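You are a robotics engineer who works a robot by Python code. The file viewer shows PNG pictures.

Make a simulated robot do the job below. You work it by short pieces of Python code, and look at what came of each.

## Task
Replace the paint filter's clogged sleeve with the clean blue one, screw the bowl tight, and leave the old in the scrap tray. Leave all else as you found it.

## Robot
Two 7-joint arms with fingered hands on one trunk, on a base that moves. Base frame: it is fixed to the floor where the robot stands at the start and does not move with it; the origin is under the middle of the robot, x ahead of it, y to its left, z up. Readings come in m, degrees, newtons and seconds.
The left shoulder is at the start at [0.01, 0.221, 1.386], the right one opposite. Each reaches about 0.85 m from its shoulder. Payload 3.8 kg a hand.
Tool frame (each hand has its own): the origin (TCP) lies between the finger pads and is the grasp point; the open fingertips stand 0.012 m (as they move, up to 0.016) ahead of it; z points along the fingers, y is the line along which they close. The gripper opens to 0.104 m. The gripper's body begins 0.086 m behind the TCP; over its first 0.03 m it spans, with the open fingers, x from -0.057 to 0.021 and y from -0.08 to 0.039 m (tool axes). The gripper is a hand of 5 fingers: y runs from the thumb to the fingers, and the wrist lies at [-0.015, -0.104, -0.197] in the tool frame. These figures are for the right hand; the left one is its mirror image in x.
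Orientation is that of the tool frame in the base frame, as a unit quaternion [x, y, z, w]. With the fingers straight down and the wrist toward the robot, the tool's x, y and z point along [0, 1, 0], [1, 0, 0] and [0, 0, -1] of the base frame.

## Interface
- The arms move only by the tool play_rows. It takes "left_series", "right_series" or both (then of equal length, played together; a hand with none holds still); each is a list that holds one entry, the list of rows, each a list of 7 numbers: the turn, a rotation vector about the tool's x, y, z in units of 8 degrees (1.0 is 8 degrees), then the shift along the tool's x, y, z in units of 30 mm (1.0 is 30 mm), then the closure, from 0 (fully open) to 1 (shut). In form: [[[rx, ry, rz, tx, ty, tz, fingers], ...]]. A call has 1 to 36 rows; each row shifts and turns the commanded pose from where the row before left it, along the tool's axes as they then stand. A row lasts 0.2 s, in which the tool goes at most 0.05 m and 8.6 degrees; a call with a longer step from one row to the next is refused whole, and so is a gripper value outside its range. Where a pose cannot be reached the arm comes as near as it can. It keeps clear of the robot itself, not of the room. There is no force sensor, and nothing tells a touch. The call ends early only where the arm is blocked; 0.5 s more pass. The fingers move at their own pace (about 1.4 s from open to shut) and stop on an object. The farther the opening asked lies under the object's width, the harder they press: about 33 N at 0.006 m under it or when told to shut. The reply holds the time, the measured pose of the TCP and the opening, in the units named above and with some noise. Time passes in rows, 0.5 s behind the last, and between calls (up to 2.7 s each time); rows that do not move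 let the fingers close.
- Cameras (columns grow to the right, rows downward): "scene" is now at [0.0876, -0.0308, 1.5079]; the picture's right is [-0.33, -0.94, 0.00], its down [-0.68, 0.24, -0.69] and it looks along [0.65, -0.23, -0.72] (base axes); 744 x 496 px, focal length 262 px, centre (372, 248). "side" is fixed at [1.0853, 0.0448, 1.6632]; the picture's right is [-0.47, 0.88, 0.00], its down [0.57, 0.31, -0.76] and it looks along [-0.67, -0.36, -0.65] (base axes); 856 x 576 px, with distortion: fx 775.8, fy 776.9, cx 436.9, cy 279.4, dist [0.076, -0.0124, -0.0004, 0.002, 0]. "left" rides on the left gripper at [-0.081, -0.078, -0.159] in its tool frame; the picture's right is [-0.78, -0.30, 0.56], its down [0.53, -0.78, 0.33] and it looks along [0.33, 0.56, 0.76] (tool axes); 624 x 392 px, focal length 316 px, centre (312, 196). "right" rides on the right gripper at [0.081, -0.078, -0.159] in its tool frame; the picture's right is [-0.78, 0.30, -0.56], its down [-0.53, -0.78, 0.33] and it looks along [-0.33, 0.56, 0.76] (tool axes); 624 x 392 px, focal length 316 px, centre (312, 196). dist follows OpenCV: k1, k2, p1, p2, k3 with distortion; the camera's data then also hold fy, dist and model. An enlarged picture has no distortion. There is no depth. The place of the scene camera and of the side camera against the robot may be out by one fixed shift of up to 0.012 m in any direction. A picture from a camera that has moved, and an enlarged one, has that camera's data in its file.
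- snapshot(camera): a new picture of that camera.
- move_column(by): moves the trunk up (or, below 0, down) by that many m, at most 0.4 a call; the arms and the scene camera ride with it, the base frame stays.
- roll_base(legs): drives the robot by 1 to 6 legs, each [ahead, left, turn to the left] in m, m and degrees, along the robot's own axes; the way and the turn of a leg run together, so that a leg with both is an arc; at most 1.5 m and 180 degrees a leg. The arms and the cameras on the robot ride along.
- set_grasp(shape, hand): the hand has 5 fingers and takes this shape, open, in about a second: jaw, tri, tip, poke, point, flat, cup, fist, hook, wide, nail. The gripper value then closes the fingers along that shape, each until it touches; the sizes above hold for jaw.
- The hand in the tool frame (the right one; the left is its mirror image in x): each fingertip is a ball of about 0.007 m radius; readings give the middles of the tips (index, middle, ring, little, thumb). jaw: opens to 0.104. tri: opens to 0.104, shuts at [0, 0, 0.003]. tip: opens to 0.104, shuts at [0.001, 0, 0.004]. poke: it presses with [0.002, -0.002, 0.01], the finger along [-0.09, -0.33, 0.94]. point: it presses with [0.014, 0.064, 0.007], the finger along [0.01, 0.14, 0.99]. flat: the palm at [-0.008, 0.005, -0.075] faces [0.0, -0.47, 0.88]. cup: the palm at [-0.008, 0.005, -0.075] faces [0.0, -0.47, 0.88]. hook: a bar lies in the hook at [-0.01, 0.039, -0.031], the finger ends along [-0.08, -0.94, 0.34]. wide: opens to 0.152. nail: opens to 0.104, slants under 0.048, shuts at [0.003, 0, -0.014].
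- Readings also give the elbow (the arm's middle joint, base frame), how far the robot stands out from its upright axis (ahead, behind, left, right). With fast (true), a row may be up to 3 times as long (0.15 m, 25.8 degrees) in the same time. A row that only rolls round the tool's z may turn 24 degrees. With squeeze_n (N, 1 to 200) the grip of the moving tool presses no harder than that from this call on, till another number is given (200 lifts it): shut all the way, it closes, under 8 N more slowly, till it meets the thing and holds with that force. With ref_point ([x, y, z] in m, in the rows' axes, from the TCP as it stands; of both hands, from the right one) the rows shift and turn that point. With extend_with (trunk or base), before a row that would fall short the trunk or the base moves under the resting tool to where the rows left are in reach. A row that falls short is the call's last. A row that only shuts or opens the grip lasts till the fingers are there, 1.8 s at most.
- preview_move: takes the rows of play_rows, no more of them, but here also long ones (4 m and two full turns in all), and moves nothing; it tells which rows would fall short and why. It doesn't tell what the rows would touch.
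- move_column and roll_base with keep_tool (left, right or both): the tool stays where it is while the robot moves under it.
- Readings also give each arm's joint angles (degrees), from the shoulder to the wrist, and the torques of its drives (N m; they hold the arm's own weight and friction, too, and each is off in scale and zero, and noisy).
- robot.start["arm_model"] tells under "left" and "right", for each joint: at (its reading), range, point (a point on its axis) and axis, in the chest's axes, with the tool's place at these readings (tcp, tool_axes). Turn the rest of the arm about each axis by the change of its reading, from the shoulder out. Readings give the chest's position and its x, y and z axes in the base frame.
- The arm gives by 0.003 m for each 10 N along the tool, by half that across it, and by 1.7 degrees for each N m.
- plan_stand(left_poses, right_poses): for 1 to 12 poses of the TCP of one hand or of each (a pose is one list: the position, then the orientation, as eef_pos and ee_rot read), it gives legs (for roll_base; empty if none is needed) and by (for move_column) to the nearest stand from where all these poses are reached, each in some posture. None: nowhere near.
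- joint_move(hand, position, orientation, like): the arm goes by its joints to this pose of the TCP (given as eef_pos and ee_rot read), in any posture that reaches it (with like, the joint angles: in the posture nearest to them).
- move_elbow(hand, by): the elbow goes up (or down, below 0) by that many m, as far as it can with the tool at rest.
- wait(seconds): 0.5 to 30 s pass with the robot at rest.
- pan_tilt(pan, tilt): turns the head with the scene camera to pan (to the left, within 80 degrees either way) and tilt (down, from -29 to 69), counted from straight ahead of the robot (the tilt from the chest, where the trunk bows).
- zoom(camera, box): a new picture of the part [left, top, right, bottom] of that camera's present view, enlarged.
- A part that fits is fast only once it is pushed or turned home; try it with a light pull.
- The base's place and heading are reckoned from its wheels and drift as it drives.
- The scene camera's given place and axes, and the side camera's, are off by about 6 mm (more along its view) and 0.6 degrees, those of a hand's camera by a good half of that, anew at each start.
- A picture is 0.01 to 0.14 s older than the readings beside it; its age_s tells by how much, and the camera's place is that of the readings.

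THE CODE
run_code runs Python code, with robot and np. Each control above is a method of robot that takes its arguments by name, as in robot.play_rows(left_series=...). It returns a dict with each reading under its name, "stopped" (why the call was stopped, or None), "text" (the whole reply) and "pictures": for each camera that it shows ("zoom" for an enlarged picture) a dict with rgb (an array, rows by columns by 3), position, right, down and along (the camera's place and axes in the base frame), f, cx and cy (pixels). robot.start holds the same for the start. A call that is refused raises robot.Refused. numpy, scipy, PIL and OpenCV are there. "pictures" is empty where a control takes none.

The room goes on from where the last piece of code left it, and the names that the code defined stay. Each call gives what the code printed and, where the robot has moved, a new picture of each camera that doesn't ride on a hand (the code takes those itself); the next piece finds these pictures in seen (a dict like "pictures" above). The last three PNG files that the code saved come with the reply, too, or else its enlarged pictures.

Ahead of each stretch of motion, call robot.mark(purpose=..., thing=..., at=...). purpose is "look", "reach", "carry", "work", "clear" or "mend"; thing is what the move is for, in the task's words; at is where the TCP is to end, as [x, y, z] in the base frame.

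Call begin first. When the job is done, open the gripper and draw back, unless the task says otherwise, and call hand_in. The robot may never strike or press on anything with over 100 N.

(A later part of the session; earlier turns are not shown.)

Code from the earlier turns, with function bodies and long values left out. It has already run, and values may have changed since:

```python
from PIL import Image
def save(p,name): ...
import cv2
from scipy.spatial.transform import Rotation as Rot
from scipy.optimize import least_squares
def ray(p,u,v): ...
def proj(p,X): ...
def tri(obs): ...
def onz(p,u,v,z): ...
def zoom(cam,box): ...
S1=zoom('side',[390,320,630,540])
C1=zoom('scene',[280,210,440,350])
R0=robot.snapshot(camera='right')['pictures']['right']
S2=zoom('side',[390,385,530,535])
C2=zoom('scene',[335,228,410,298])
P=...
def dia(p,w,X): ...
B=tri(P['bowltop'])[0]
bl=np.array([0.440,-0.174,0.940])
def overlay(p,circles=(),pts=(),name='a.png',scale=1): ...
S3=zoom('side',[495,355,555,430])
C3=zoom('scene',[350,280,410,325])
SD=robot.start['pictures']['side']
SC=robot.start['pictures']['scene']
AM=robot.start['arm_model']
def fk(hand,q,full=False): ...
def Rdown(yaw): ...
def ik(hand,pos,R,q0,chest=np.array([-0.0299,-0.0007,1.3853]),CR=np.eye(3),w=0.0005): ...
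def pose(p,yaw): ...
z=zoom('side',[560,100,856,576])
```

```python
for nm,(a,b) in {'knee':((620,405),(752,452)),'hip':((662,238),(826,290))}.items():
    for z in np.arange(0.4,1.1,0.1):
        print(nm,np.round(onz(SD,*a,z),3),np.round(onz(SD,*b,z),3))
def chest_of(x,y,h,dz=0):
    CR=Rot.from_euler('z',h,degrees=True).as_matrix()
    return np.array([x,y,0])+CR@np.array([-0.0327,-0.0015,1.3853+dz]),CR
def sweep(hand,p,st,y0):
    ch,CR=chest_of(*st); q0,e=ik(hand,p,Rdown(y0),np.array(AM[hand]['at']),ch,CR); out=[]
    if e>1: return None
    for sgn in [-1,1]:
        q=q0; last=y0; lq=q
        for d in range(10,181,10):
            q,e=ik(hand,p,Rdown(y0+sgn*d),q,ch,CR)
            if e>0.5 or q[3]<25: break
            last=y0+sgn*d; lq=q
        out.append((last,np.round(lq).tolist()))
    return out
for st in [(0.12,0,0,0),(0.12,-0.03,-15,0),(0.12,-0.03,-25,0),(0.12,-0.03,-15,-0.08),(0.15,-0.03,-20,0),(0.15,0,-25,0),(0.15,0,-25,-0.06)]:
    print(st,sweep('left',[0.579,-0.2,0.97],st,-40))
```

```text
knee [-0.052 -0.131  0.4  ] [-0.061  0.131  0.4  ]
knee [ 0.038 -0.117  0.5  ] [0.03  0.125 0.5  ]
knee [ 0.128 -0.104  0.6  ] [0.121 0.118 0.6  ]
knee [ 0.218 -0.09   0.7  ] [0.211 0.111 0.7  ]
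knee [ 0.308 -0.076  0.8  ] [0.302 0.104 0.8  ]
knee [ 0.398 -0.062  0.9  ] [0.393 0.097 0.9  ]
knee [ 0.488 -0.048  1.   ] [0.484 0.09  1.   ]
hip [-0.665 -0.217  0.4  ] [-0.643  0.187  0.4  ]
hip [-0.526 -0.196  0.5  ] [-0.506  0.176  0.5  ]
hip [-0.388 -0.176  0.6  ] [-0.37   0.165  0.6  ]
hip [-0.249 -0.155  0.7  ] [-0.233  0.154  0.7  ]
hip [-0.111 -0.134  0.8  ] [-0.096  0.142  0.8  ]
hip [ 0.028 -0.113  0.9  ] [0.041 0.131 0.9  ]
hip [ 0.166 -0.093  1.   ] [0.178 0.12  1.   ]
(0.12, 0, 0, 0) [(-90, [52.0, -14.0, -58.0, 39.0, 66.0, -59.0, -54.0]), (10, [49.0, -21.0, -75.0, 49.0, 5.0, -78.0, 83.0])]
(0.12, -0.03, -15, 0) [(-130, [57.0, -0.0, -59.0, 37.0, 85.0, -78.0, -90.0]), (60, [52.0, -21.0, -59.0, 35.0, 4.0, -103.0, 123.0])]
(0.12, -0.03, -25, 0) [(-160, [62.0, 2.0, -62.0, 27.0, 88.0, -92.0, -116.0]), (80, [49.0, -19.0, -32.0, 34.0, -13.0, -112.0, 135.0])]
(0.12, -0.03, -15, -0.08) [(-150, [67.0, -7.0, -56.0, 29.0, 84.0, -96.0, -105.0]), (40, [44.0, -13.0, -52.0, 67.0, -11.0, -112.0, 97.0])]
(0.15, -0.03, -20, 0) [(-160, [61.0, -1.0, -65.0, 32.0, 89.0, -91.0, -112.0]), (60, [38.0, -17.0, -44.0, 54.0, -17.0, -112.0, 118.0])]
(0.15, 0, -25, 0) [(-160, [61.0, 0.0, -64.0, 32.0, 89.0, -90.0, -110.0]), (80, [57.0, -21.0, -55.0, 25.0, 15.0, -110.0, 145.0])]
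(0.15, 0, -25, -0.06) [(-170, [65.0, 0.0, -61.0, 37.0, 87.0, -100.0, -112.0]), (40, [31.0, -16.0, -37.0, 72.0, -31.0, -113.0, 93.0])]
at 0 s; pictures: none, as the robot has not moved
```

```python
print('leg foot',np.round(onz(SC,337,418,0),3),np.round(onz(R0,49,229,0),3),'leg2',np.round(onz(SC,440,391,0),3),'wall',np.round(onz(SC,476,470,0),3),np.round(onz(SC,445,395,0),3))
for z in (0.2,0.3):
    print(z,[np.round(onz(SD,u,v,z)[:2],3).tolist() for u,v in [(757,457),(783,510),(795,555),(799,575),(590,424),(610,412)]])
    print(z,[np.round(onz(SC,u,v,z)[:2],3).tolist() for u,v in [(300,492),(315,476),(340,463),(390,448),(410,452),(427,468)]])
    print(z,[np.round(onz(R0,u,v,z)[:2],3).tolist() for u,v in [(1,293),(35,310),(58,335),(68,360),(60,390)]])
for st in [(0.10,0,-15,0),(0.11,0,-20,0),(0.12,0,-15,0),(0.10,0,-15,-0.06)]:
    print(st,sweep('right',[0.579,-0.2,0.97],st,0))
    ch,CR=chest_of(*st)
    for nm,p,y in [('spig',[0.579,-0.2,0.97],-45),('spig up',[0.579,-0.2,1.075],-45),('blue',[0.44,-0.174,0.925],-45),('blue up',[0.44,-0.174,1.06],-45),('tray',[0.51,0,0.94],-30)]:
        q,e=ik('left',p,Rdown(y),np.array(AM['left']['at']),ch,CR); print('  ',nm,np.round(q),round(e,1),np.round(CR@fk('left',q,True)[2][3]+ch,2))
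    for p in [[0.32,-0.30,1.10],[0.33,-0.28,1.10]]:
        q,e=ik('right',p,Rdown(0),np.array(AM['right']['at']),ch,CR); print('   park',np.round(q),round(e,1),np.round(CR@fk('right',q,True)[2][3]+ch,2))
```

```text
leg foot [0.416 0.036 0.   ] [0.434 0.01  0.   ] leg2 [ 0.355 -0.501  0.   ] wall [ 0.023 -0.493  0.   ] [ 0.329 -0.516  0.   ]
0.2 [[-0.233, 0.158], [-0.119, 0.231], [-0.022, 0.269], [0.019, 0.282], [-0.142, -0.203], [-0.2, -0.173]]
0.2 [[0.192, 0.211], [0.218, 0.151], [0.223, 0.053], [0.202, -0.147], [0.165, -0.217], [0.099, -0.258]]
0.2 [[0.234, -0.046], [0.228, -0.122], [0.198, -0.194], [0.16, -0.244], [0.104, -0.266]]
0.3 [[-0.143, 0.15], [-0.036, 0.218], [0.054, 0.254], [0.092, 0.266], [-0.058, -0.186], [-0.112, -0.159]]
0.3 [[0.184, 0.193], [0.208, 0.137], [0.213, 0.046], [0.194, -0.138], [0.159, -0.203], [0.098, -0.24]]
0.3 [[0.232, -0.065], [0.226, -0.134], [0.2, -0.199], [0.165, -0.243], [0.115, -0.263]]
(0.1, 0, -15, 0) [(-110, [45.0, -21.0, -16.0, 38.0, -35.0, -106.0, 118.0]), (100, [52.0, 1.0, -23.0, 35.0, 54.0, -93.0, -104.0])]
   spig [ 42.   9. -60.  75.  24. -58.  26.] 0.0 [0.37 0.18 1.18]
   spig up [ 47.  10. -54.  86.  28. -73.  25.] 0.0 [0.39 0.18 1.2 ]
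   blue [ 29.  18. -70.  98.   8. -63.  44.] 0.0 [0.32 0.23 1.14]
   blue up [ 36.  18. -64. 114.  18. -83.  42.] 0.0 [0.35 0.23 1.16]
   tray [ 21.  45. -57. 114.  14. -60.  49.] 0.0 [0.3  0.37 1.18]
   park [  -2.  -21.   23.  142.    7. -111.  -41.] 35.9 [ 0.09 -0.13  1.11]
   park [  -4.  -21.   16.  142.    3. -109.  -37.] 36.6 [ 0.08 -0.13  1.11]
(0.11, 0, -20, 0) [(-110, [49.0, -21.0, -32.0, 32.0, -19.0, -105.0, 122.0]), (100, [57.0, -5.0, -24.0, 25.0, 52.0, -91.0, -108.0])]
   spig [ 39.  16. -58.  83.  23. -60.  31.] 0.0 [0.39 0.19 1.17]
   spig up [ 44.  16. -53.  93.  27. -75.  30.] 0.0 [0.41 0.19 1.19]
   blue [ 27.  22. -69. 102.   6. -65.  49.] 0.0 [0.35 0.24 1.14]
   blue up [ 34.  22. -62. 118.  16. -85.  45.] 0.0 [0.38 0.23 1.16]
   tray [ 17.  51. -56. 119.  11. -60.  56.] 0.0 [0.33 0.38 1.19]
   park [  -4.  -21.   17.  142.    7. -110.  -41.] 29.0 [ 0.08 -0.12  1.11]
   park [  -6.  -21.   10.  142.    3. -107.  -37.] 29.6 [ 0.08 -0.12  1.11]
(0.12, 0, -15, 0) [(-130, [51.0, -21.0, -14.0, 29.0, -26.0, -111.0, 137.0]), (110, [51.0, 2.0, -27.0, 38.0, 57.0, -99.0, -109.0])]
   spig [ 40.  11. -61.  80.  22. -60.  29.] 0.0 [0.38 0.19 1.17]
   spig up [ 46.  11. -56.  91.  27. -75.  28.] 0.0 [0.4  0.18 1.19]
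   blue [ 28.  18. -72. 100.   6. -65.  46.] 0.0 [0.34 0.24 1.14]
   blue up [ 35.  18. -65. 116.  16. -85.  44.] 0.0 [0.37 0.22 1.16]
   tray [ 19.  46. -58. 117.  11. -61.  52.] 0.0 [0.32 0.37 1.18]
   park [  -4.  -15.   25.  142.   15. -113.  -37.] 47.1 [ 0.09 -0.16  1.1 ]
   park [  -3.  -21.   19.  142.    6. -112.  -38.] 48.8 [ 0.11 -0.13  1.11]
(0.1, 0, -15, -0.06) [(-100, [38.0, -21.0, -17.0, 59.0, -42.0, -111.0, 100.0]), (110, [56.0, 1.0, -24.0, 38.0, 55.0, -104.0, -106.0])]
   spig [ 44.  10. -57.  83.  26. -67.  26.] 0.0 [0.38 0.18 1.13]
   spig up [ 51.   9. -51.  90.  31. -81.  25.] 0.0 [0.4  0.17 1.16]
   blue [ 32.  19. -68. 106.  12. -72.  43.] 0.0 [0.34 0.24 1.09]
   blue up [ 41.  15. -60. 117.  23. -92.  41.] 0.0 [0.37 0.21 1.12]
   tray [ 23.  47. -53. 122.  19. -68.  47.] 0.0 [0.31 0.37 1.13]
   park [   1.   22.   14.  142.   43. -113.    3.] 45.2 [ 0.05 -0.34  1.06]
   park [   4.   23.    6.  142.   39. -113.    8.] 45.7 [ 0.06 -0.34  1.06]
at 0 s; pictures: none, as the robot has not moved
```

```python
for st in [(0.095,-0.01,-22,0),(0.095,-0.03,-22,0),(0.095,-0.02,-26,0),(0.09,-0.04,-20,0),(0.095,-0.03,-22,-0.05)]:
    print(st,sweep('left',[0.579,-0.2,0.97],st,-40))
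    ch,CR=chest_of(*st)
    for nm,p,y in [('start',[0.2925,-0.3168,1.045],0),('spig',[0.579,-0.2,0.965],0),('spig up',[0.579,-0.2,1.075],0),('blue',[0.44,-0.174,0.925],0),('blue up',[0.44,-0.174,1.06],0),('tray',[0.50,-0.005,0.94],20),('tray',[0.50,-0.005,0.94],40)]:
        q,e=ik('right',p,Rdown(y),np.array(AM['right']['at']),ch,CR); print('  ',nm,np.round(q),round(e,1),np.round(CR@fk('right',q,True)[2][3]+ch,2))
    for p,y in [([0.579,-0.2,1.09],60),([0.579,-0.2,1.09],-40),([0.62,0.12,1.10],0)]:
        q,e=ik('left',p,Rdown(y),np.array(AM['left']['at']),ch,CR); print('   L',p,y,np.round(q),round(e,1),np.round(CR@fk('left',q,True)[2][3]+ch,2))
```

```text
(0.095, -0.01, -22, 0) [(-130, [59.0, 3.0, -55.0, 32.0, 84.0, -78.0, -92.0]), (60, [55.0, -21.0, -47.0, 26.0, -4.0, -100.0, 121.0])]
   start [-18. -21.  16. 142.  13. -93. -44.] 8.9 [-0.   -0.11  1.12]
   spig [ 18. -10. -18.  82.  -2. -65.  -2.] 0.0 [ 0.15 -0.2   1.12]
   spig up [ 25. -10. -20.  93.  -0. -82.   1.] 0.0 [ 0.17 -0.22  1.14]
   blue [-10.  -3. -23. 108.  -6. -63.  -1.] 0.0 [ 0.01 -0.19  1.09]
   blue up [  0.  -1. -27. 124.  -4. -88.   4.] 0.0 [ 0.05 -0.21  1.09]
   tray [  2. -18. -35.  87.  -9. -62.  -8.] 0.0 [ 0.09 -0.13  1.11]
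   tray [  8. -15. -34.  85.  10. -67. -30.] 0.0 [ 0.11 -0.16  1.11]
   L [0.579, -0.2, 1.09] 60 [  76.   -6.  -86.   51.   50. -113.  134.] 0.0 [0.42 0.03 1.32]
   L [0.579, -0.2, 1.09] -40 [ 45.  19. -50.  96.  26. -79.  34.] 0.0 [0.41 0.18 1.2 ]
   L [0.62, 0.12, 1.1] 0 [  6.  47.  -7. 123.  24. -88.  47.] 0.0 [0.31 0.37 1.19]
(0.095, -0.03, -22, 0) [(-130, [56.0, 8.0, -56.0, 41.0, 85.0, -78.0, -89.0]), (70, [55.0, -21.0, -40.0, 25.0, -7.0, -103.0, 127.0])]
   start [-20. -21.  12. 142.  10. -92. -42.] 16.0 [-0.01 -0.12  1.12]
   spig [ 17. -12. -20.  82.  -5. -65.  -1.] 0.0 [ 0.15 -0.21  1.12]
   spig up [ 24. -12. -22.  93.  -3. -82.   2.] 0.0 [ 0.17 -0.23  1.14]
   blue [-11.  -5. -25. 107.  -9. -63.   0.] 0.0 [ 0.01 -0.19  1.1 ]
   blue up [ -1.  -3. -30. 124.  -7. -88.   5.] 0.0 [ 0.05 -0.22  1.09]
   tray [  1. -20. -36.  85. -11. -62.  -7.] 0.0 [ 0.09 -0.14  1.12]
   tray [  8. -17. -35.  83.   8. -65. -28.] 0.0 [ 0.11 -0.17  1.12]
   L [0.579, -0.2, 1.09] 60 [  40.  -21.  -24.   64.  -38. -113.   97.] 27.5 [ 0.32 -0.01  1.2 ]
   L [0.579, -0.2, 1.09] -40 [ 43.  22. -49.  99.  27. -79.  33.] 0.0 [0.41 0.18 1.19]
   L [0.62, 0.12, 1.1] 0 [  2.  43.   0. 124.  23. -89.  41.] 0.0 [0.29 0.34 1.17]
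(0.095, -0.02, -26, 0) [(-140, [59.0, 8.0, -56.0, 35.0, 87.0, -83.0, -98.0]), (70, [52.0, -18.0, -36.0, 31.0, -11.0, -106.0, 127.0])]
   start [-22.   3.   3. 142.  20. -86. -22.] 2.1 [-0.08 -0.2   1.1 ]
   spig [ 19. -14. -21.  77.  -4. -64.  -3.] 0.0 [ 0.15 -0.2   1.13]
   spig up [ 26. -14. -23.  89.  -2. -81.  -0.] 0.0 [ 0.17 -0.21  1.14]
   blue [ -8.  -5. -26. 105.  -7. -63.  -3.] 0.0 [ 0.01 -0.18  1.1 ]
   blue up [  1.  -4. -31. 121.  -5. -87.   2.] 0.0 [ 0.05 -0.2   1.1 ]
   tray [  2. -21. -37.  83. -10. -61. -10.] 0.0 [ 0.09 -0.13  1.12]
   tray [  8. -18. -36.  80.   9. -66. -31.] 0.0 [ 0.11 -0.15  1.12]
   L [0.579, -0.2, 1.09] 60 [  39.  -21.  -19.   66.  -42. -113.   96.] 28.1 [ 0.32 -0.01  1.19]
   L [0.579, -0.2, 1.09] -40 [ 42.  25. -48. 101.  27. -80.  36.] 0.0 [0.42 0.18 1.19]
   L [0.62, 0.12, 1.1] 0 [ -3.  37.   7. 127.  19. -91.  38.] 0.0 [0.29 0.33 1.15]
(0.09, -0.04, -20, 0) [(-130, [58.0, 5.0, -56.0, 36.0, 85.0, -79.0, -93.0]), (60, [47.0, -17.0, -42.0, 40.0, -13.0, -104.0, 116.0])]
   start [-21. -21.  11. 142.   9. -92. -40.] 21.4 [-0.01 -0.13  1.12]
   spig [ 17. -12. -19.  82.  -6. -65.   1.] 0.0 [ 0.15 -0.22  1.12]
   spig up [ 24. -11. -22.  93.  -4. -83.   3.] 0.0 [ 0.18 -0.23  1.14]
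   blue [-11.  -5. -25. 108. -11. -63.   2.] 0.0 [ 0.01 -0.2   1.1 ]
   blue up [ -1.  -4. -30. 124.  -9. -88.   6.] 0.0 [ 0.05 -0.23  1.09]
   tray [  2. -21. -36.  84. -13. -61.  -5.] 0.0 [ 0.09 -0.15  1.12]
   tray [  8. -17. -34.  82.   7. -65. -27.] 0.0 [ 0.11 -0.18  1.12]
   L [0.579, -0.2, 1.09] 60 [  42.  -21.  -25.   62.  -36. -113.   97.] 24.5 [ 0.32 -0.01  1.2 ]
   L [0.579, -0.2, 1.09] -40 [ 43.  21. -49.  98.  28. -78.  32.] 0.0 [0.4  0.17 1.2 ]
   L [0.62, 0.12, 1.1] 0 [  5.  46.  -4. 121.  26. -86.  42.] 0.0 [0.29 0.34 1.18]
(0.095, -0.03, -22, -0.05) [(-150, [66.0, -0.0, -55.0, 26.0, 85.0, -93.0, -108.0]), (60, [46.0, -16.0, -36.0, 51.0, -19.0, -113.0, 111.0])]
   start [  -6.  -21.   13.  142.    6. -109.  -40.] 34.5 [ 0.05 -0.15  1.06]
   spig [ 20. -12. -21.  88.  -4. -73.   0.] 0.0 [ 0.16 -0.22  1.08]
   spig up [ 29. -12. -22.  96.  -1. -90.   3.] 0.0 [ 0.19 -0.23  1.1 ]
   blue [ -8.  -4. -27. 115.  -9. -72.   2.] 0.0 [ 0.02 -0.2   1.04]
   blue up [  6.  -4. -31. 127.  -6. -98.   6.] 0.0 [ 0.08 -0.23  1.05]
   tray [  3. -20. -39.  92. -11. -70.  -5.] 0.0 [ 0.1  -0.15  1.07]
   tray [ 10. -17. -37.  90.   8. -73. -25.] 0.0 [ 0.12 -0.17  1.07]
   L [0.579, -0.2, 1.09] 60 [  39.  -21.  -23.   73.  -42. -113.   91.] 49.4 [ 0.32 -0.01  1.14]
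   L [0.579, -0.2, 1.09] -40 [ 47.  21. -46. 101.  30. -86.  33.] 0.0 [0.42 0.17 1.16]
   L [0.62, 0.12, 1.1] 0 [  8.  42.   2. 126.  25. -97.  38.] 0.0 [0.31 0.33 1.12]
at 0 s; pictures: none, as the robot has not moved
```

```python
for st in [(0.093,-0.02,-26,0),(0.093,0.0,-26,0)]:
    print(st,sweep('left',[0.579,-0.2,0.97],st,-40))
    q=np.array(AM['right']['at'])
    for s in np.linspace(0.2,1,5):
        ch,CR=chest_of(0.003+s*(st[0]-0.003),s*st[1],s*st[2]); q,e=ik('right',[0.2925,-0.3168,1.0452],Rdown(0),q,ch,CR); print('  ',np.round(q),round(e,1),np.round(CR@fk('right',q,True)[2][3]+ch,2))
LZ0=zoom('left',[470,0,624,180]); save(LZ0,'a.png')
LZ1=zoom('left',[470,200,624,330]); save(LZ1,'b.png')
RZ0=zoom('right',[60,0,300,190]); save(RZ0,'c.png')
```

```text
(0.093, -0.02, -26, 0) [(-140, [59.0, 7.0, -56.0, 34.0, 87.0, -83.0, -99.0]), (70, [52.0, -18.0, -36.0, 30.0, -11.0, -106.0, 127.0])]
   [-15. -21.  28. 142.  13. -91. -38.] 5.7 [-0.03 -0.13  1.11]
   [-16. -21.  22. 142.  11. -91. -39.] 5.1 [-0.03 -0.13  1.11]
   [-17. -21.  17. 142.  10. -91. -40.] 4.1 [-0.02 -0.12  1.11]
   [-19. -21.  13. 142.  10. -91. -41.] 2.7 [-0.02 -0.11  1.12]
   [-20. -21.   8. 142.   9. -91. -43.] 1.0 [-0.01 -0.1   1.12]
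(0.093, 0.0, -26, 0) [(-130, [57.0, 8.0, -54.0, 38.0, 85.0, -77.0, -88.0]), (60, [52.0, -18.0, -40.0, 31.0, -11.0, -102.0, 120.0])]
   [-18. -15.  26. 142.  16. -89. -32.] 4.3 [-0.05 -0.16  1.11]
   [-15. -21.  24. 142.  12. -91. -40.] 2.3 [-0.02 -0.12  1.11]
   [-16. -21.  20. 142.  12. -91. -41.] 0.0 [-0.02 -0.11  1.11]
   [-16. -21.  16. 141.  11. -92. -43.] 0.0 [-0.01 -0.1   1.11]
   [-16. -20.  13. 140.  12. -93. -44.] 0.0 [-0.   -0.1   1.11]
at 0 s; pictures: a.png, b.png, c.png
```

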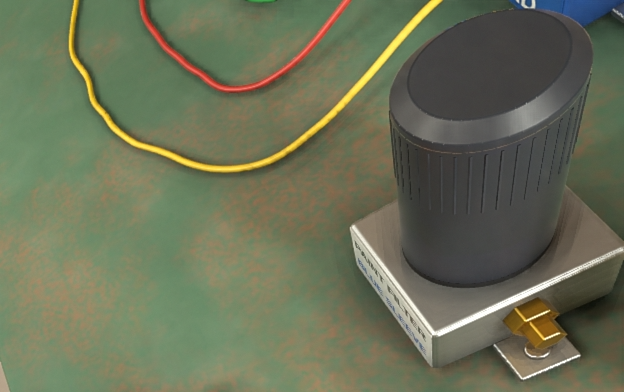

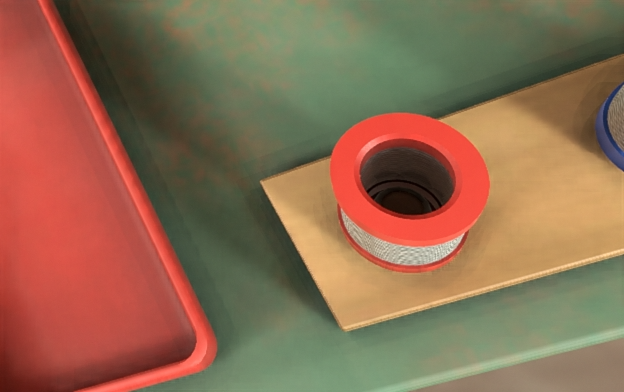

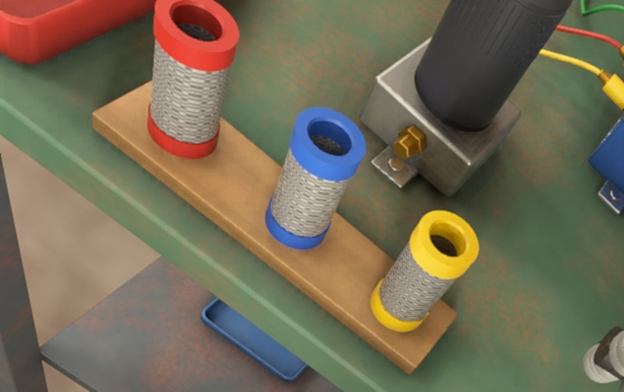

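```python
from scipy.spatial.transform import Slerp
from scipy.interpolate import PchipInterpolator
last=robot.start
def meas(h,r=None):
    r=r or last
    return np.array(r[h+'_eef_pos']),Rot.from_quat(r[h+'_ee_rot']).as_matrix()
def yawtilt(R):
    D=R@Rdown(0).T
    z=R[:,2]
    return round(float(np.degrees(np.arctan2(D[1,0]-D[0,1],D[0,0]+D[1,1]))),2),np.round(np.degrees(z[:2]),2).tolist()
cmd={h:meas(h) for h in ['left','right']}
grip={'left':0.0,'right':0.0}
def rows_from(p,R,seq):
    rows=[]
    for (p2,R2,g) in seq:
        t=R.T@(np.array(p2)-p)/0.03; r=Rot.from_matrix(R.T@R2).as_rotvec(degrees=True)/8
        rows.append([float(x) for x in (*r,*t,g)]); p,R=np.array(p2),R2
    return rows
def ease(n,a=0.25):
    t=(np.arange(n)+0.5)/n; v=np.minimum(1,np.minimum(t,1-t)/a+0.15); s=np.cumsum(v); return s/s[-1]
def path(h,wps,n,g=None,start=None,a=0.25):
    """smooth path through waypoints (pos,yaw[,grip]) with the fingers down"""
    p0,R0_=start or cmd[h]; y0=yawtilt(R0_)[0]
    g0=grip[h] if g is None else g
    K=[np.r_[p0,y0,g0]]
    for w in wps: K.append(np.r_[w[0],w[1],w[2] if len(w)>2 else K[-1][4]])
    K=np.array(K); d=np.maximum(np.maximum(np.linalg.norm(np.diff(K[:,:3],axis=0),axis=1)/0.045,np.abs(np.diff(K[:,3]))/8),1e-3)
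    s=np.r_[0,np.cumsum(d)]/d.sum(); f=PchipInterpolator(s,K)
    return [(v[:3],Rdown(v[3]),float(np.clip(v[4],0,1))) for v in f(ease(n,a))]
def show(r,hs=('left','right')):
    print('t',r['clock'],'stopped',r['stopped'])
    for h in hs:
        p,R=meas(h,r)
        print(h,np.round(p,4),yawtilt(R),'err mm',np.round((p-cmd[h][0])*1000,1),'deg',np.round(Rot.from_matrix(R@cmd[h][1].T).as_rotvec(degrees=True),2),'w',r[h+'_gripper_width'],'q',r[h+'_joint angles'])
def play(preview=False,left=None,right=None,**kw):
    global last
    seqs={h:s for h,s in (('left',left),('right',right)) if s}
    n=max(len(s) for s in seqs.values())
    seqs={h:s+[s[-1]]*(n-len(s)) for h,s in seqs.items()}
    args={h+'_series':[rows_from(*cmd[h],s)] for h,s in seqs.items()}
    if preview:
        r=robot.preview_move(**args); print(r['text']); return r
    r=robot.play_rows(**args,**kw); last=r
    for h,s in seqs.items(): cmd[h]=(np.array(s[-1][0]),s[-1][1]); grip[h]=s[-1][2]
    show(r,list(seqs))
    if r['stopped']: print(r['text'])
    return r
sR=path('right',[([0.305,-0.10,1.03],22)],9)
play(True,right=sR)
```

```text
right hand would fall short: row 2, 3, 5 (row 2: joint 4 at its end (1 is at the shoulder); short by 0.013 m and 1.0 degrees; another posture of the arm reaches the last pose; with extend_with the robot looks for a place from which the rows are in reach)
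right fingertips at the last pose, as now bent (base frame): [[0.356, -0.072, 1.026], [0.363, -0.087, 1.025], [0.37, -0.103, 1.029], [0.374, -0.118, 1.048], [0.25, -0.121, 1.027]]
at 0 s; pictures: scene, side
```

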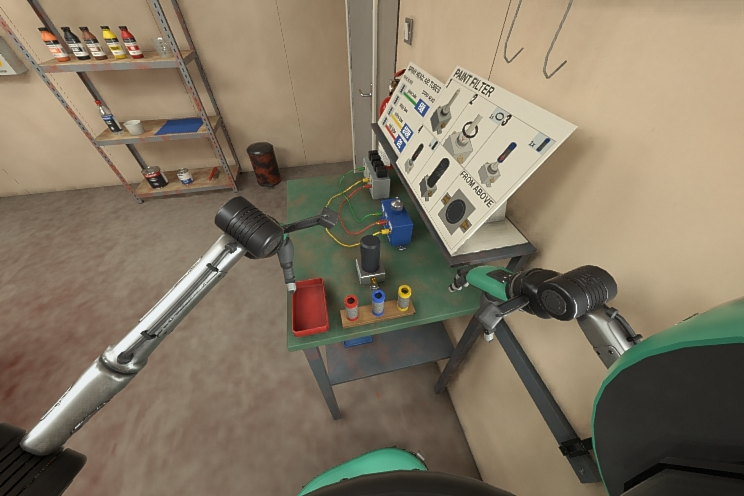

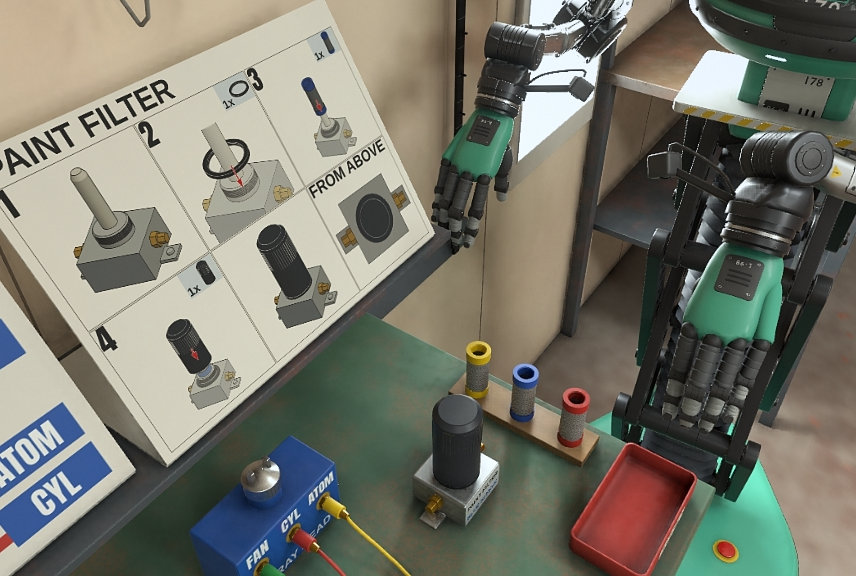

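```python
sR=path('right',[([0.294,-0.27,1.012],2),([0.305,-0.10,1.01],22)],9)
play(True,right=sR);
```

```text
every row is in reach
right fingertips at the last pose, as now bent (base frame): [[0.356, -0.072, 1.006], [0.363, -0.087, 1.005], [0.37, -0.103, 1.009], [0.374, -0.118, 1.028], [0.25, -0.121, 1.008]]
at 0 s; pictures: scene, side
```

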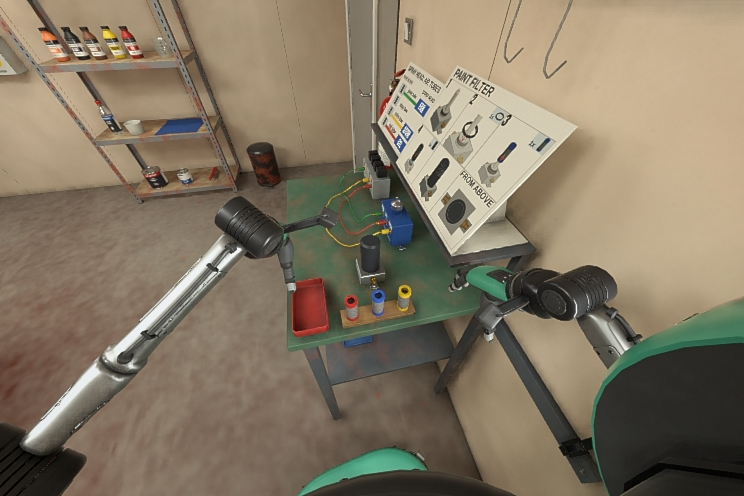

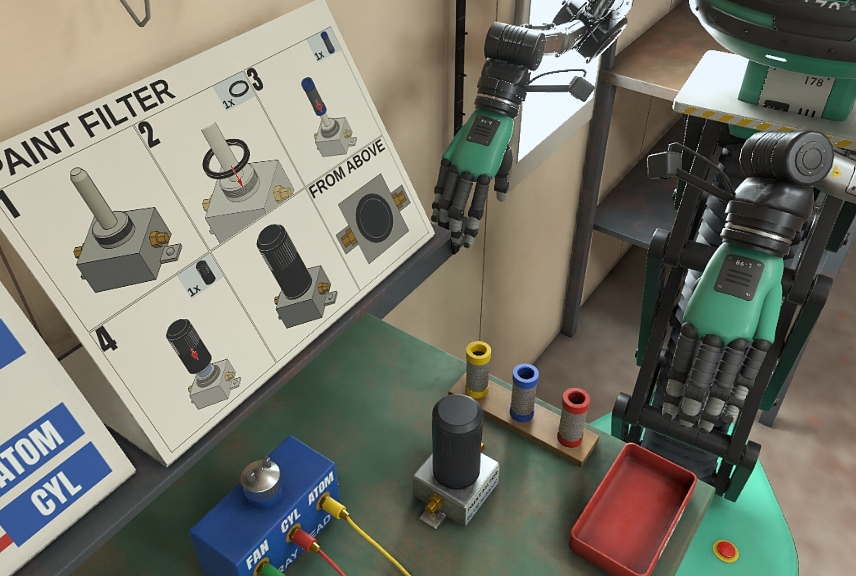

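```python
robot.mark(purpose='reach',thing='clogged sleeve (right hand to its waiting place, clear of the shelf)',at=[0.305,-0.10,1.01])
r=play(right=sR); print(r['text'])
R1=robot.snapshot(camera='right')['pictures']['right']; save(R1,'a.png')
```

```text
t 2.3 stopped None
right [ 0.3058 -0.0981  1.0102] (22.02, [-0.1, -0.35]) err mm [0.8 1.9 0.2] deg [-0.35  0.1   0.02] w 0.1039 q [-21.8, 15.2, -19.7, 138.1, 3.5, -75.6, 4.1]
clock: 2.3
left_eef_pos: [0.4893, 0.0087, 1.0858]
left_ee_rot: [0.707, 0.707, 0.0, -0.001]
left_gripper_width: 0.1037
left_shape: jaw
left_fingertips: [[-0.0058, 0.0586, 0.0029], [0.0113, 0.0588, 0.0039], [0.0281, 0.0605, -0.0009], [0.0433, 0.057, -0.0196], [-0.0002, -0.0584, 0.001]]
left_joint angles: [40.7, 16.9, -52.6, 102.4, 13.2, -91.1, 53.6]
left_joint torques: [12.4, 0.9, 6.16, 6.53, -0.8, 0.28, -0.11]
left_elbow: [0.2124, 0.2833, 1.1795]
right_eef_pos: [0.3058, -0.0981, 1.0102]
right_ee_rot: [0.559, 0.829, -0.003, 0.001]
right_gripper_width: 0.1039
right_shape: jaw
right_fingertips: [[0.0057, 0.0577, 0.0031], [-0.0107, 0.0587, 0.0037], [-0.029, 0.0588, -0.0001], [-0.0429, 0.0571, -0.019], [-0.0004, -0.0587, 0.0025]]
right_joint angles: [-21.8, 15.2, -19.7, 138.1, 3.5, -75.6, 4.1]
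right_joint torques: [2.36, 0.29, 0.97, 7.36, 0.03, 0.83, -0.04]
right_elbow: [-0.0702, -0.2867, 1.1149]
right joints allow a turn about the tool's z of: [30.0, -180.0]
trunk travel left (down, up): [-0.456, 0.0]
robot x, y, heading: [0.0028, 0.0008, 0.0]
stands out: [0.565, 0.316, 0.353, 0.351]
chest position: [-0.0299, -0.0005, 1.3853]
chest axes: [[1.0, 0.0, -0.0001], [0.0, 1.0, -0.0001], [0.0001, 0.0001, 1.0]]
head pan, tilt: [-19.3, 46.3]
at 2 s; pictures: scene, side, a.png
```

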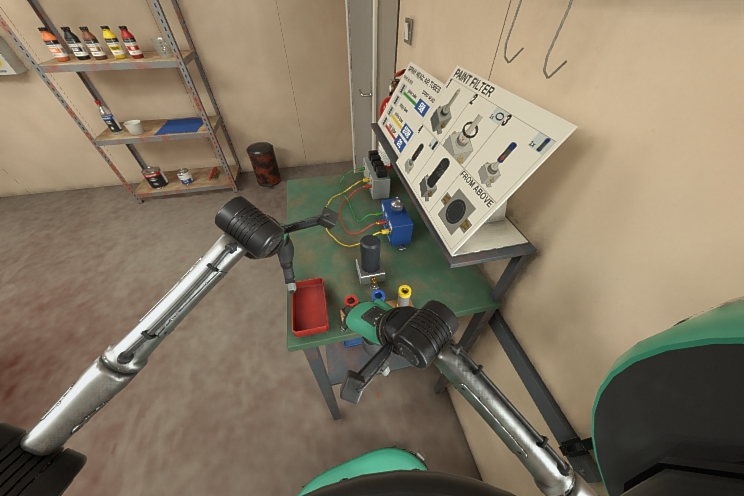

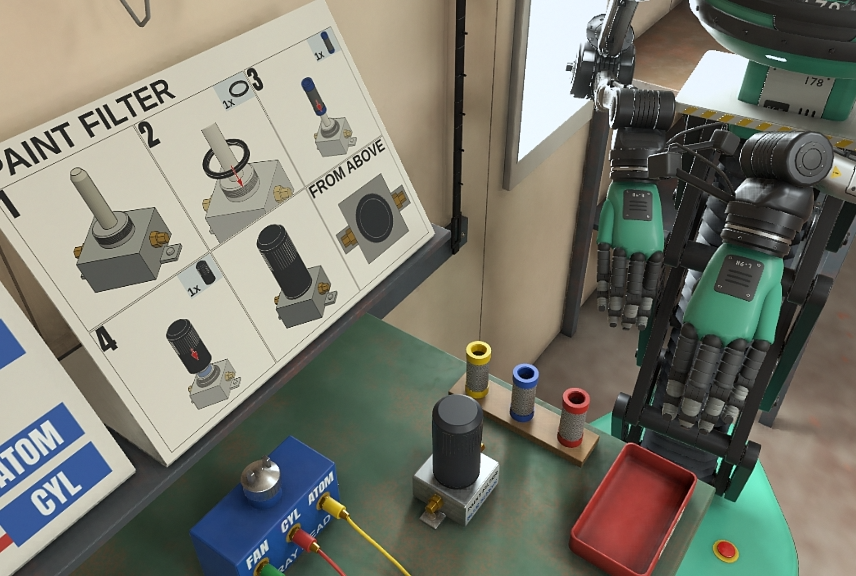

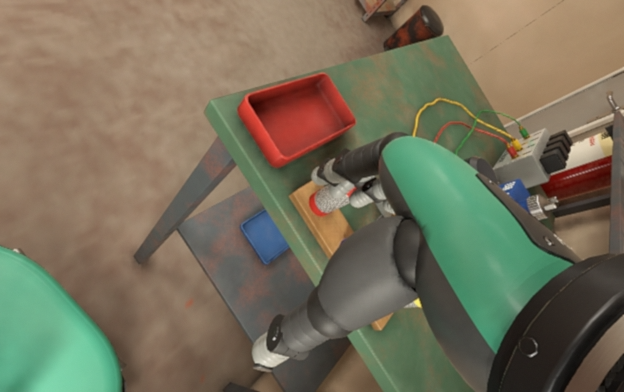

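```python
SC1=seen['scene']; SD1=seen['side']
print('shelf corner',tri([(SD1,451,231),(SC1,450,257)]))
robot.mark(purpose='reach',thing='filter bowl',at=[0.556,-0.18,1.086])
r=robot.roll_base(legs=[[0.10,0.008,-22]]); last=r; print(r['text'])
for h in cmd: cmd[h]=meas(h)
L1=robot.snapshot(camera='left')['pictures']['left']; save(L1,'a.png')
R2=robot.snapshot(camera='right')['pictures']['right']; save(R2,'b.png')
```

```text
shelf corner (array([ 0.38870933, -0.31309475,  1.08271505]), [0.0025, 0.0025])
clock: 4.4
left_eef_pos: [0.5561, -0.183, 1.0849]
left_ee_rot: [0.827, 0.563, 0.0, -0.001]
left_gripper_width: 0.1037
left_shape: jaw
left_fingertips: [[-0.0058, 0.0586, 0.0029], [0.0113, 0.0588, 0.0039], [0.0281, 0.0605, -0.0009], [0.0433, 0.057, -0.0196], [-0.0002, -0.0584, 0.001]]
left_joint angles: [40.7, 16.9, -52.6, 102.4, 13.2, -91.1, 53.6]
left_joint torques: [12.65, 0.99, 6.03, 5.8, -0.81, 0.26, -0.09]
left_elbow: [0.3993, 0.1772, 1.1815]
right_eef_pos: [0.3459, -0.2149, 1.01]
right_ee_rot: [0.704, 0.71, -0.002, 0.0]
right_gripper_width: 0.1039
right_shape: jaw
right_fingertips: [[0.0057, 0.0577, 0.0031], [-0.0107, 0.0587, 0.0037], [-0.029, 0.0588, -0.0001], [-0.0429, 0.0571, -0.019], [-0.0004, -0.0587, 0.0025]]
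right_joint angles: [-21.9, 15.2, -19.6, 138.1, 3.7, -75.4, 4.1]
right_joint torques: [2.83, -0.31, 0.77, 6.98, 0.02, 0.68, 0.0]
right_elbow: [-0.0722, -0.2558, 1.1098]
trunk travel left (down, up): [-0.456, 0.0]
robot x, y, heading: [0.0966, -0.0091, -21.5]
stands out: [0.566, 0.393, 0.353, 0.351]
chest position: [0.0707, -0.0003, 1.3849]
chest axes: [[0.9303, -0.3668, -0.0011], [0.3668, 0.9303, 0.0001], [0.001, -0.0005, 1.0]]
head pan, tilt: [-19.3, 46.3]
at 4 s; pictures: scene, side, a.png, b.png
```

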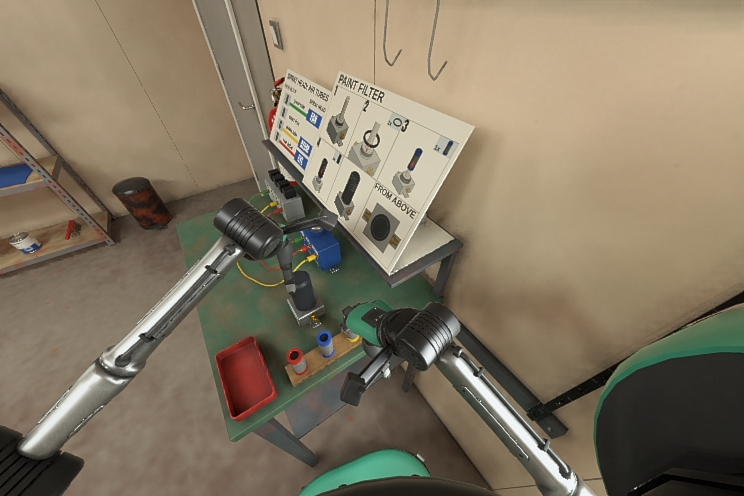

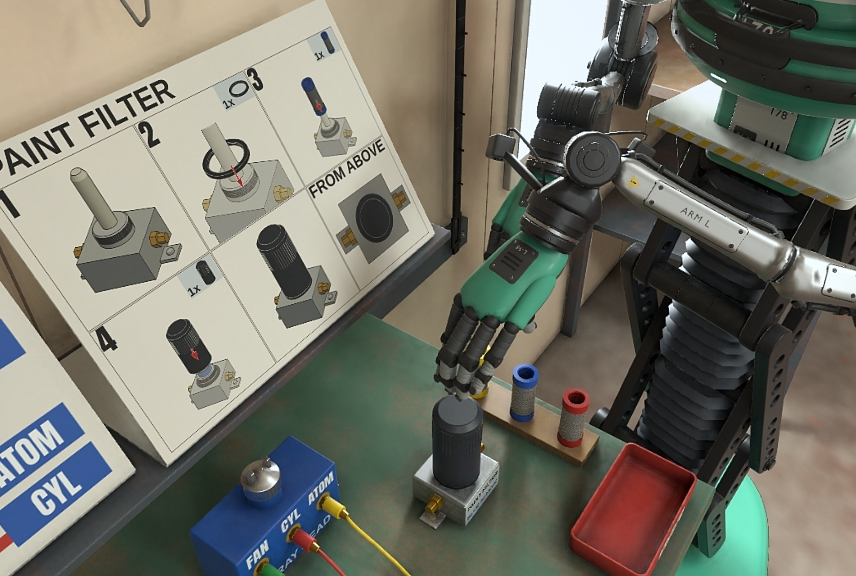

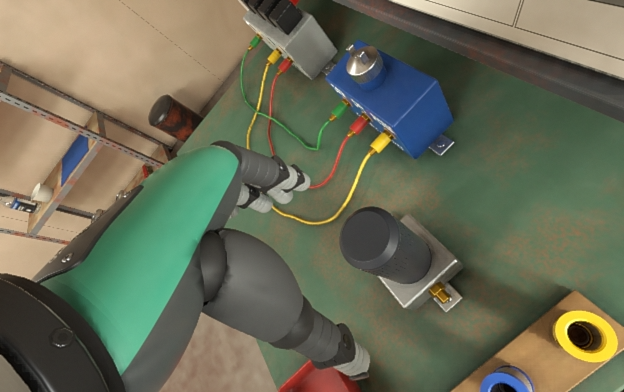

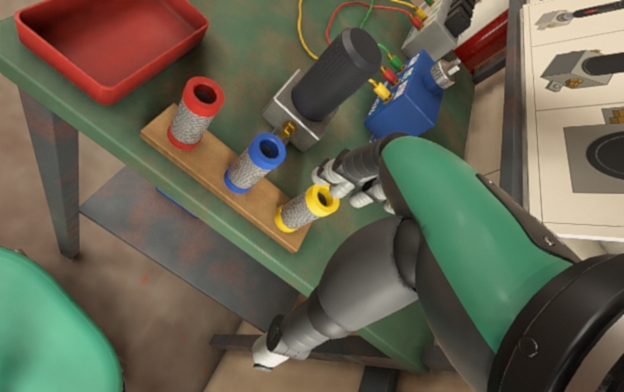

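```python
robot.mark(purpose='reach',thing='filter bowl',at=[0.579,-0.2,0.972])
r=robot.set_grasp(shape='tri',hand='left'); last=r; print(r['left_fingertips'],r['left_eef_pos'])
LZ2=zoom('left',[325,190,485,320]); save(LZ2,'a.png')
RZ2=zoom('right',[130,15,400,260]); save(RZ2,'b.png')
CZ2=zoom('scene',[270,262,375,392]); save(CZ2,'c.png')
LZ3=zoom('left',[460,280,624,392])
RZ3=zoom('right',[255,20,395,160]); RZ4=zoom('right',[150,65,350,240])
```

```text
[[-0.0086, 0.0575, 0.0034], [0.0095, 0.0595, 0.004], [0.0253, -0.0079, -0.0518], [0.0358, -0.0099, -0.0562], [-0.0002, -0.0584, 0.001]] [0.5558, -0.1828, 1.0871]
at 5 s; pictures: scene, side, a.png, b.png, c.png
```

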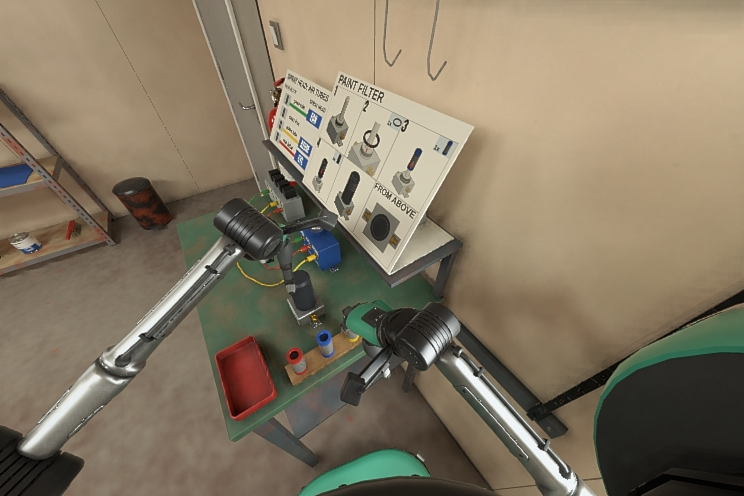

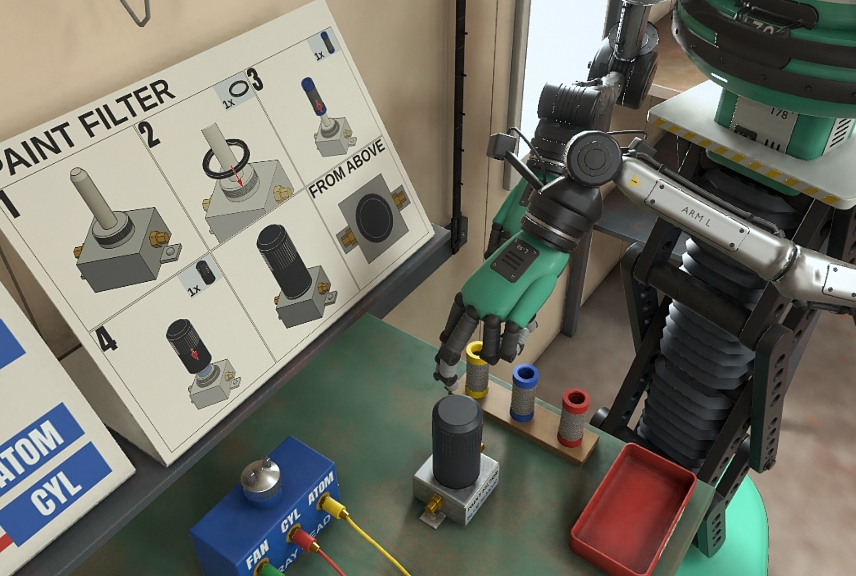

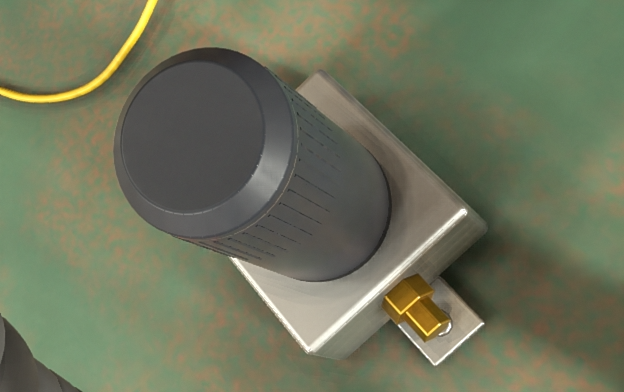

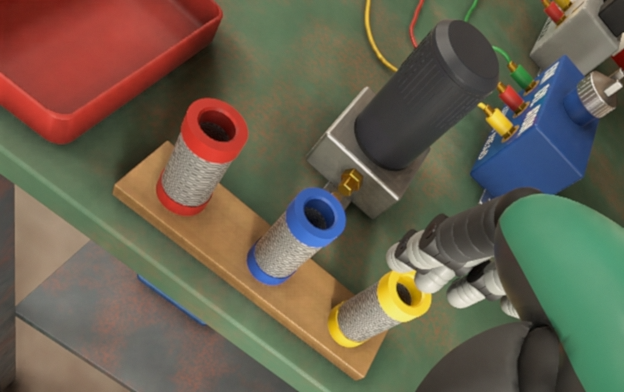

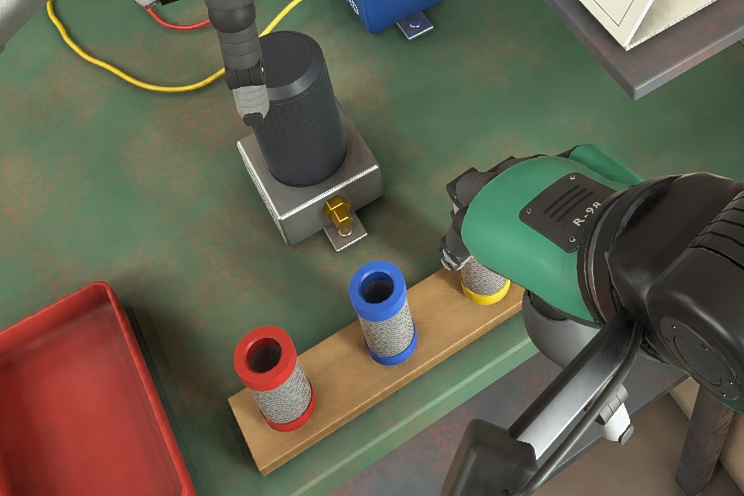

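```python
save(LZ3,'a.png'); save(RZ3,'b.png'); save(RZ4,'c.png')
```

```text
at 5 s; pictures: a.png, b.png, c.png
```

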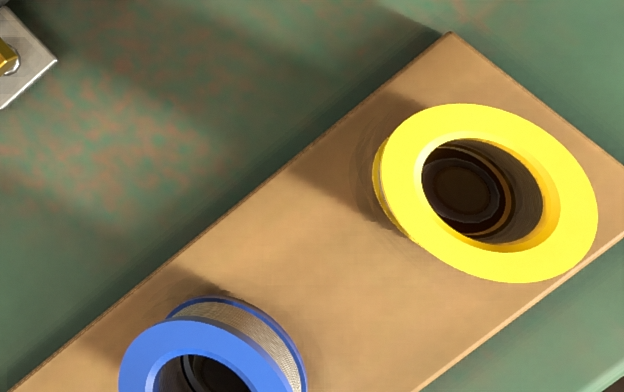

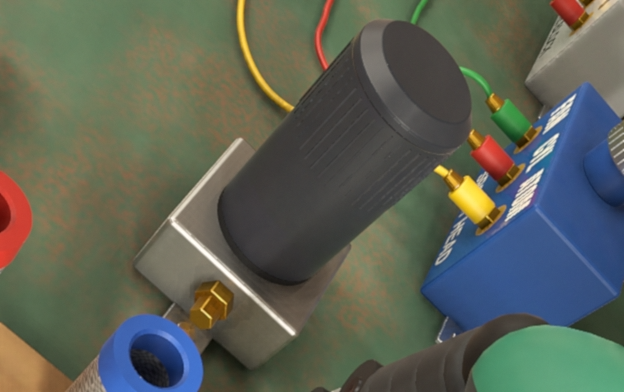

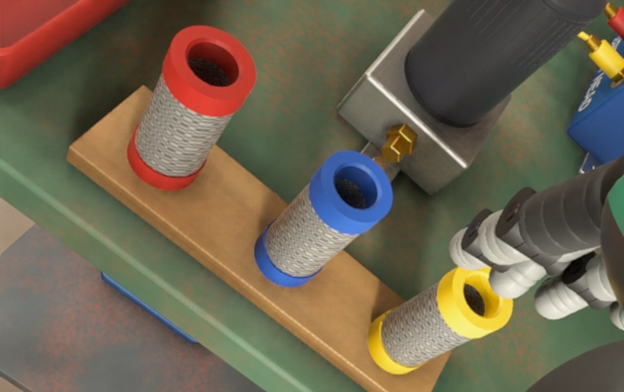

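```python
SH=zoom('side',[410,270,580,420]); 
LH=zoom('left',[150,110,400,392])
p,R=meas('left')
tips=[p+R@np.array(t) for t in last['left_fingertips']]
overlay(SH,pts=tips,name='a.png'); overlay(LH,pts=tips,name='b.png',scale=1.5)
RH=zoom('right',[180,0,480,150]); overlay(RH,pts=tips,name='c.png')
```

```text
at 5 s; pictures: a.png, b.png, c.png
```

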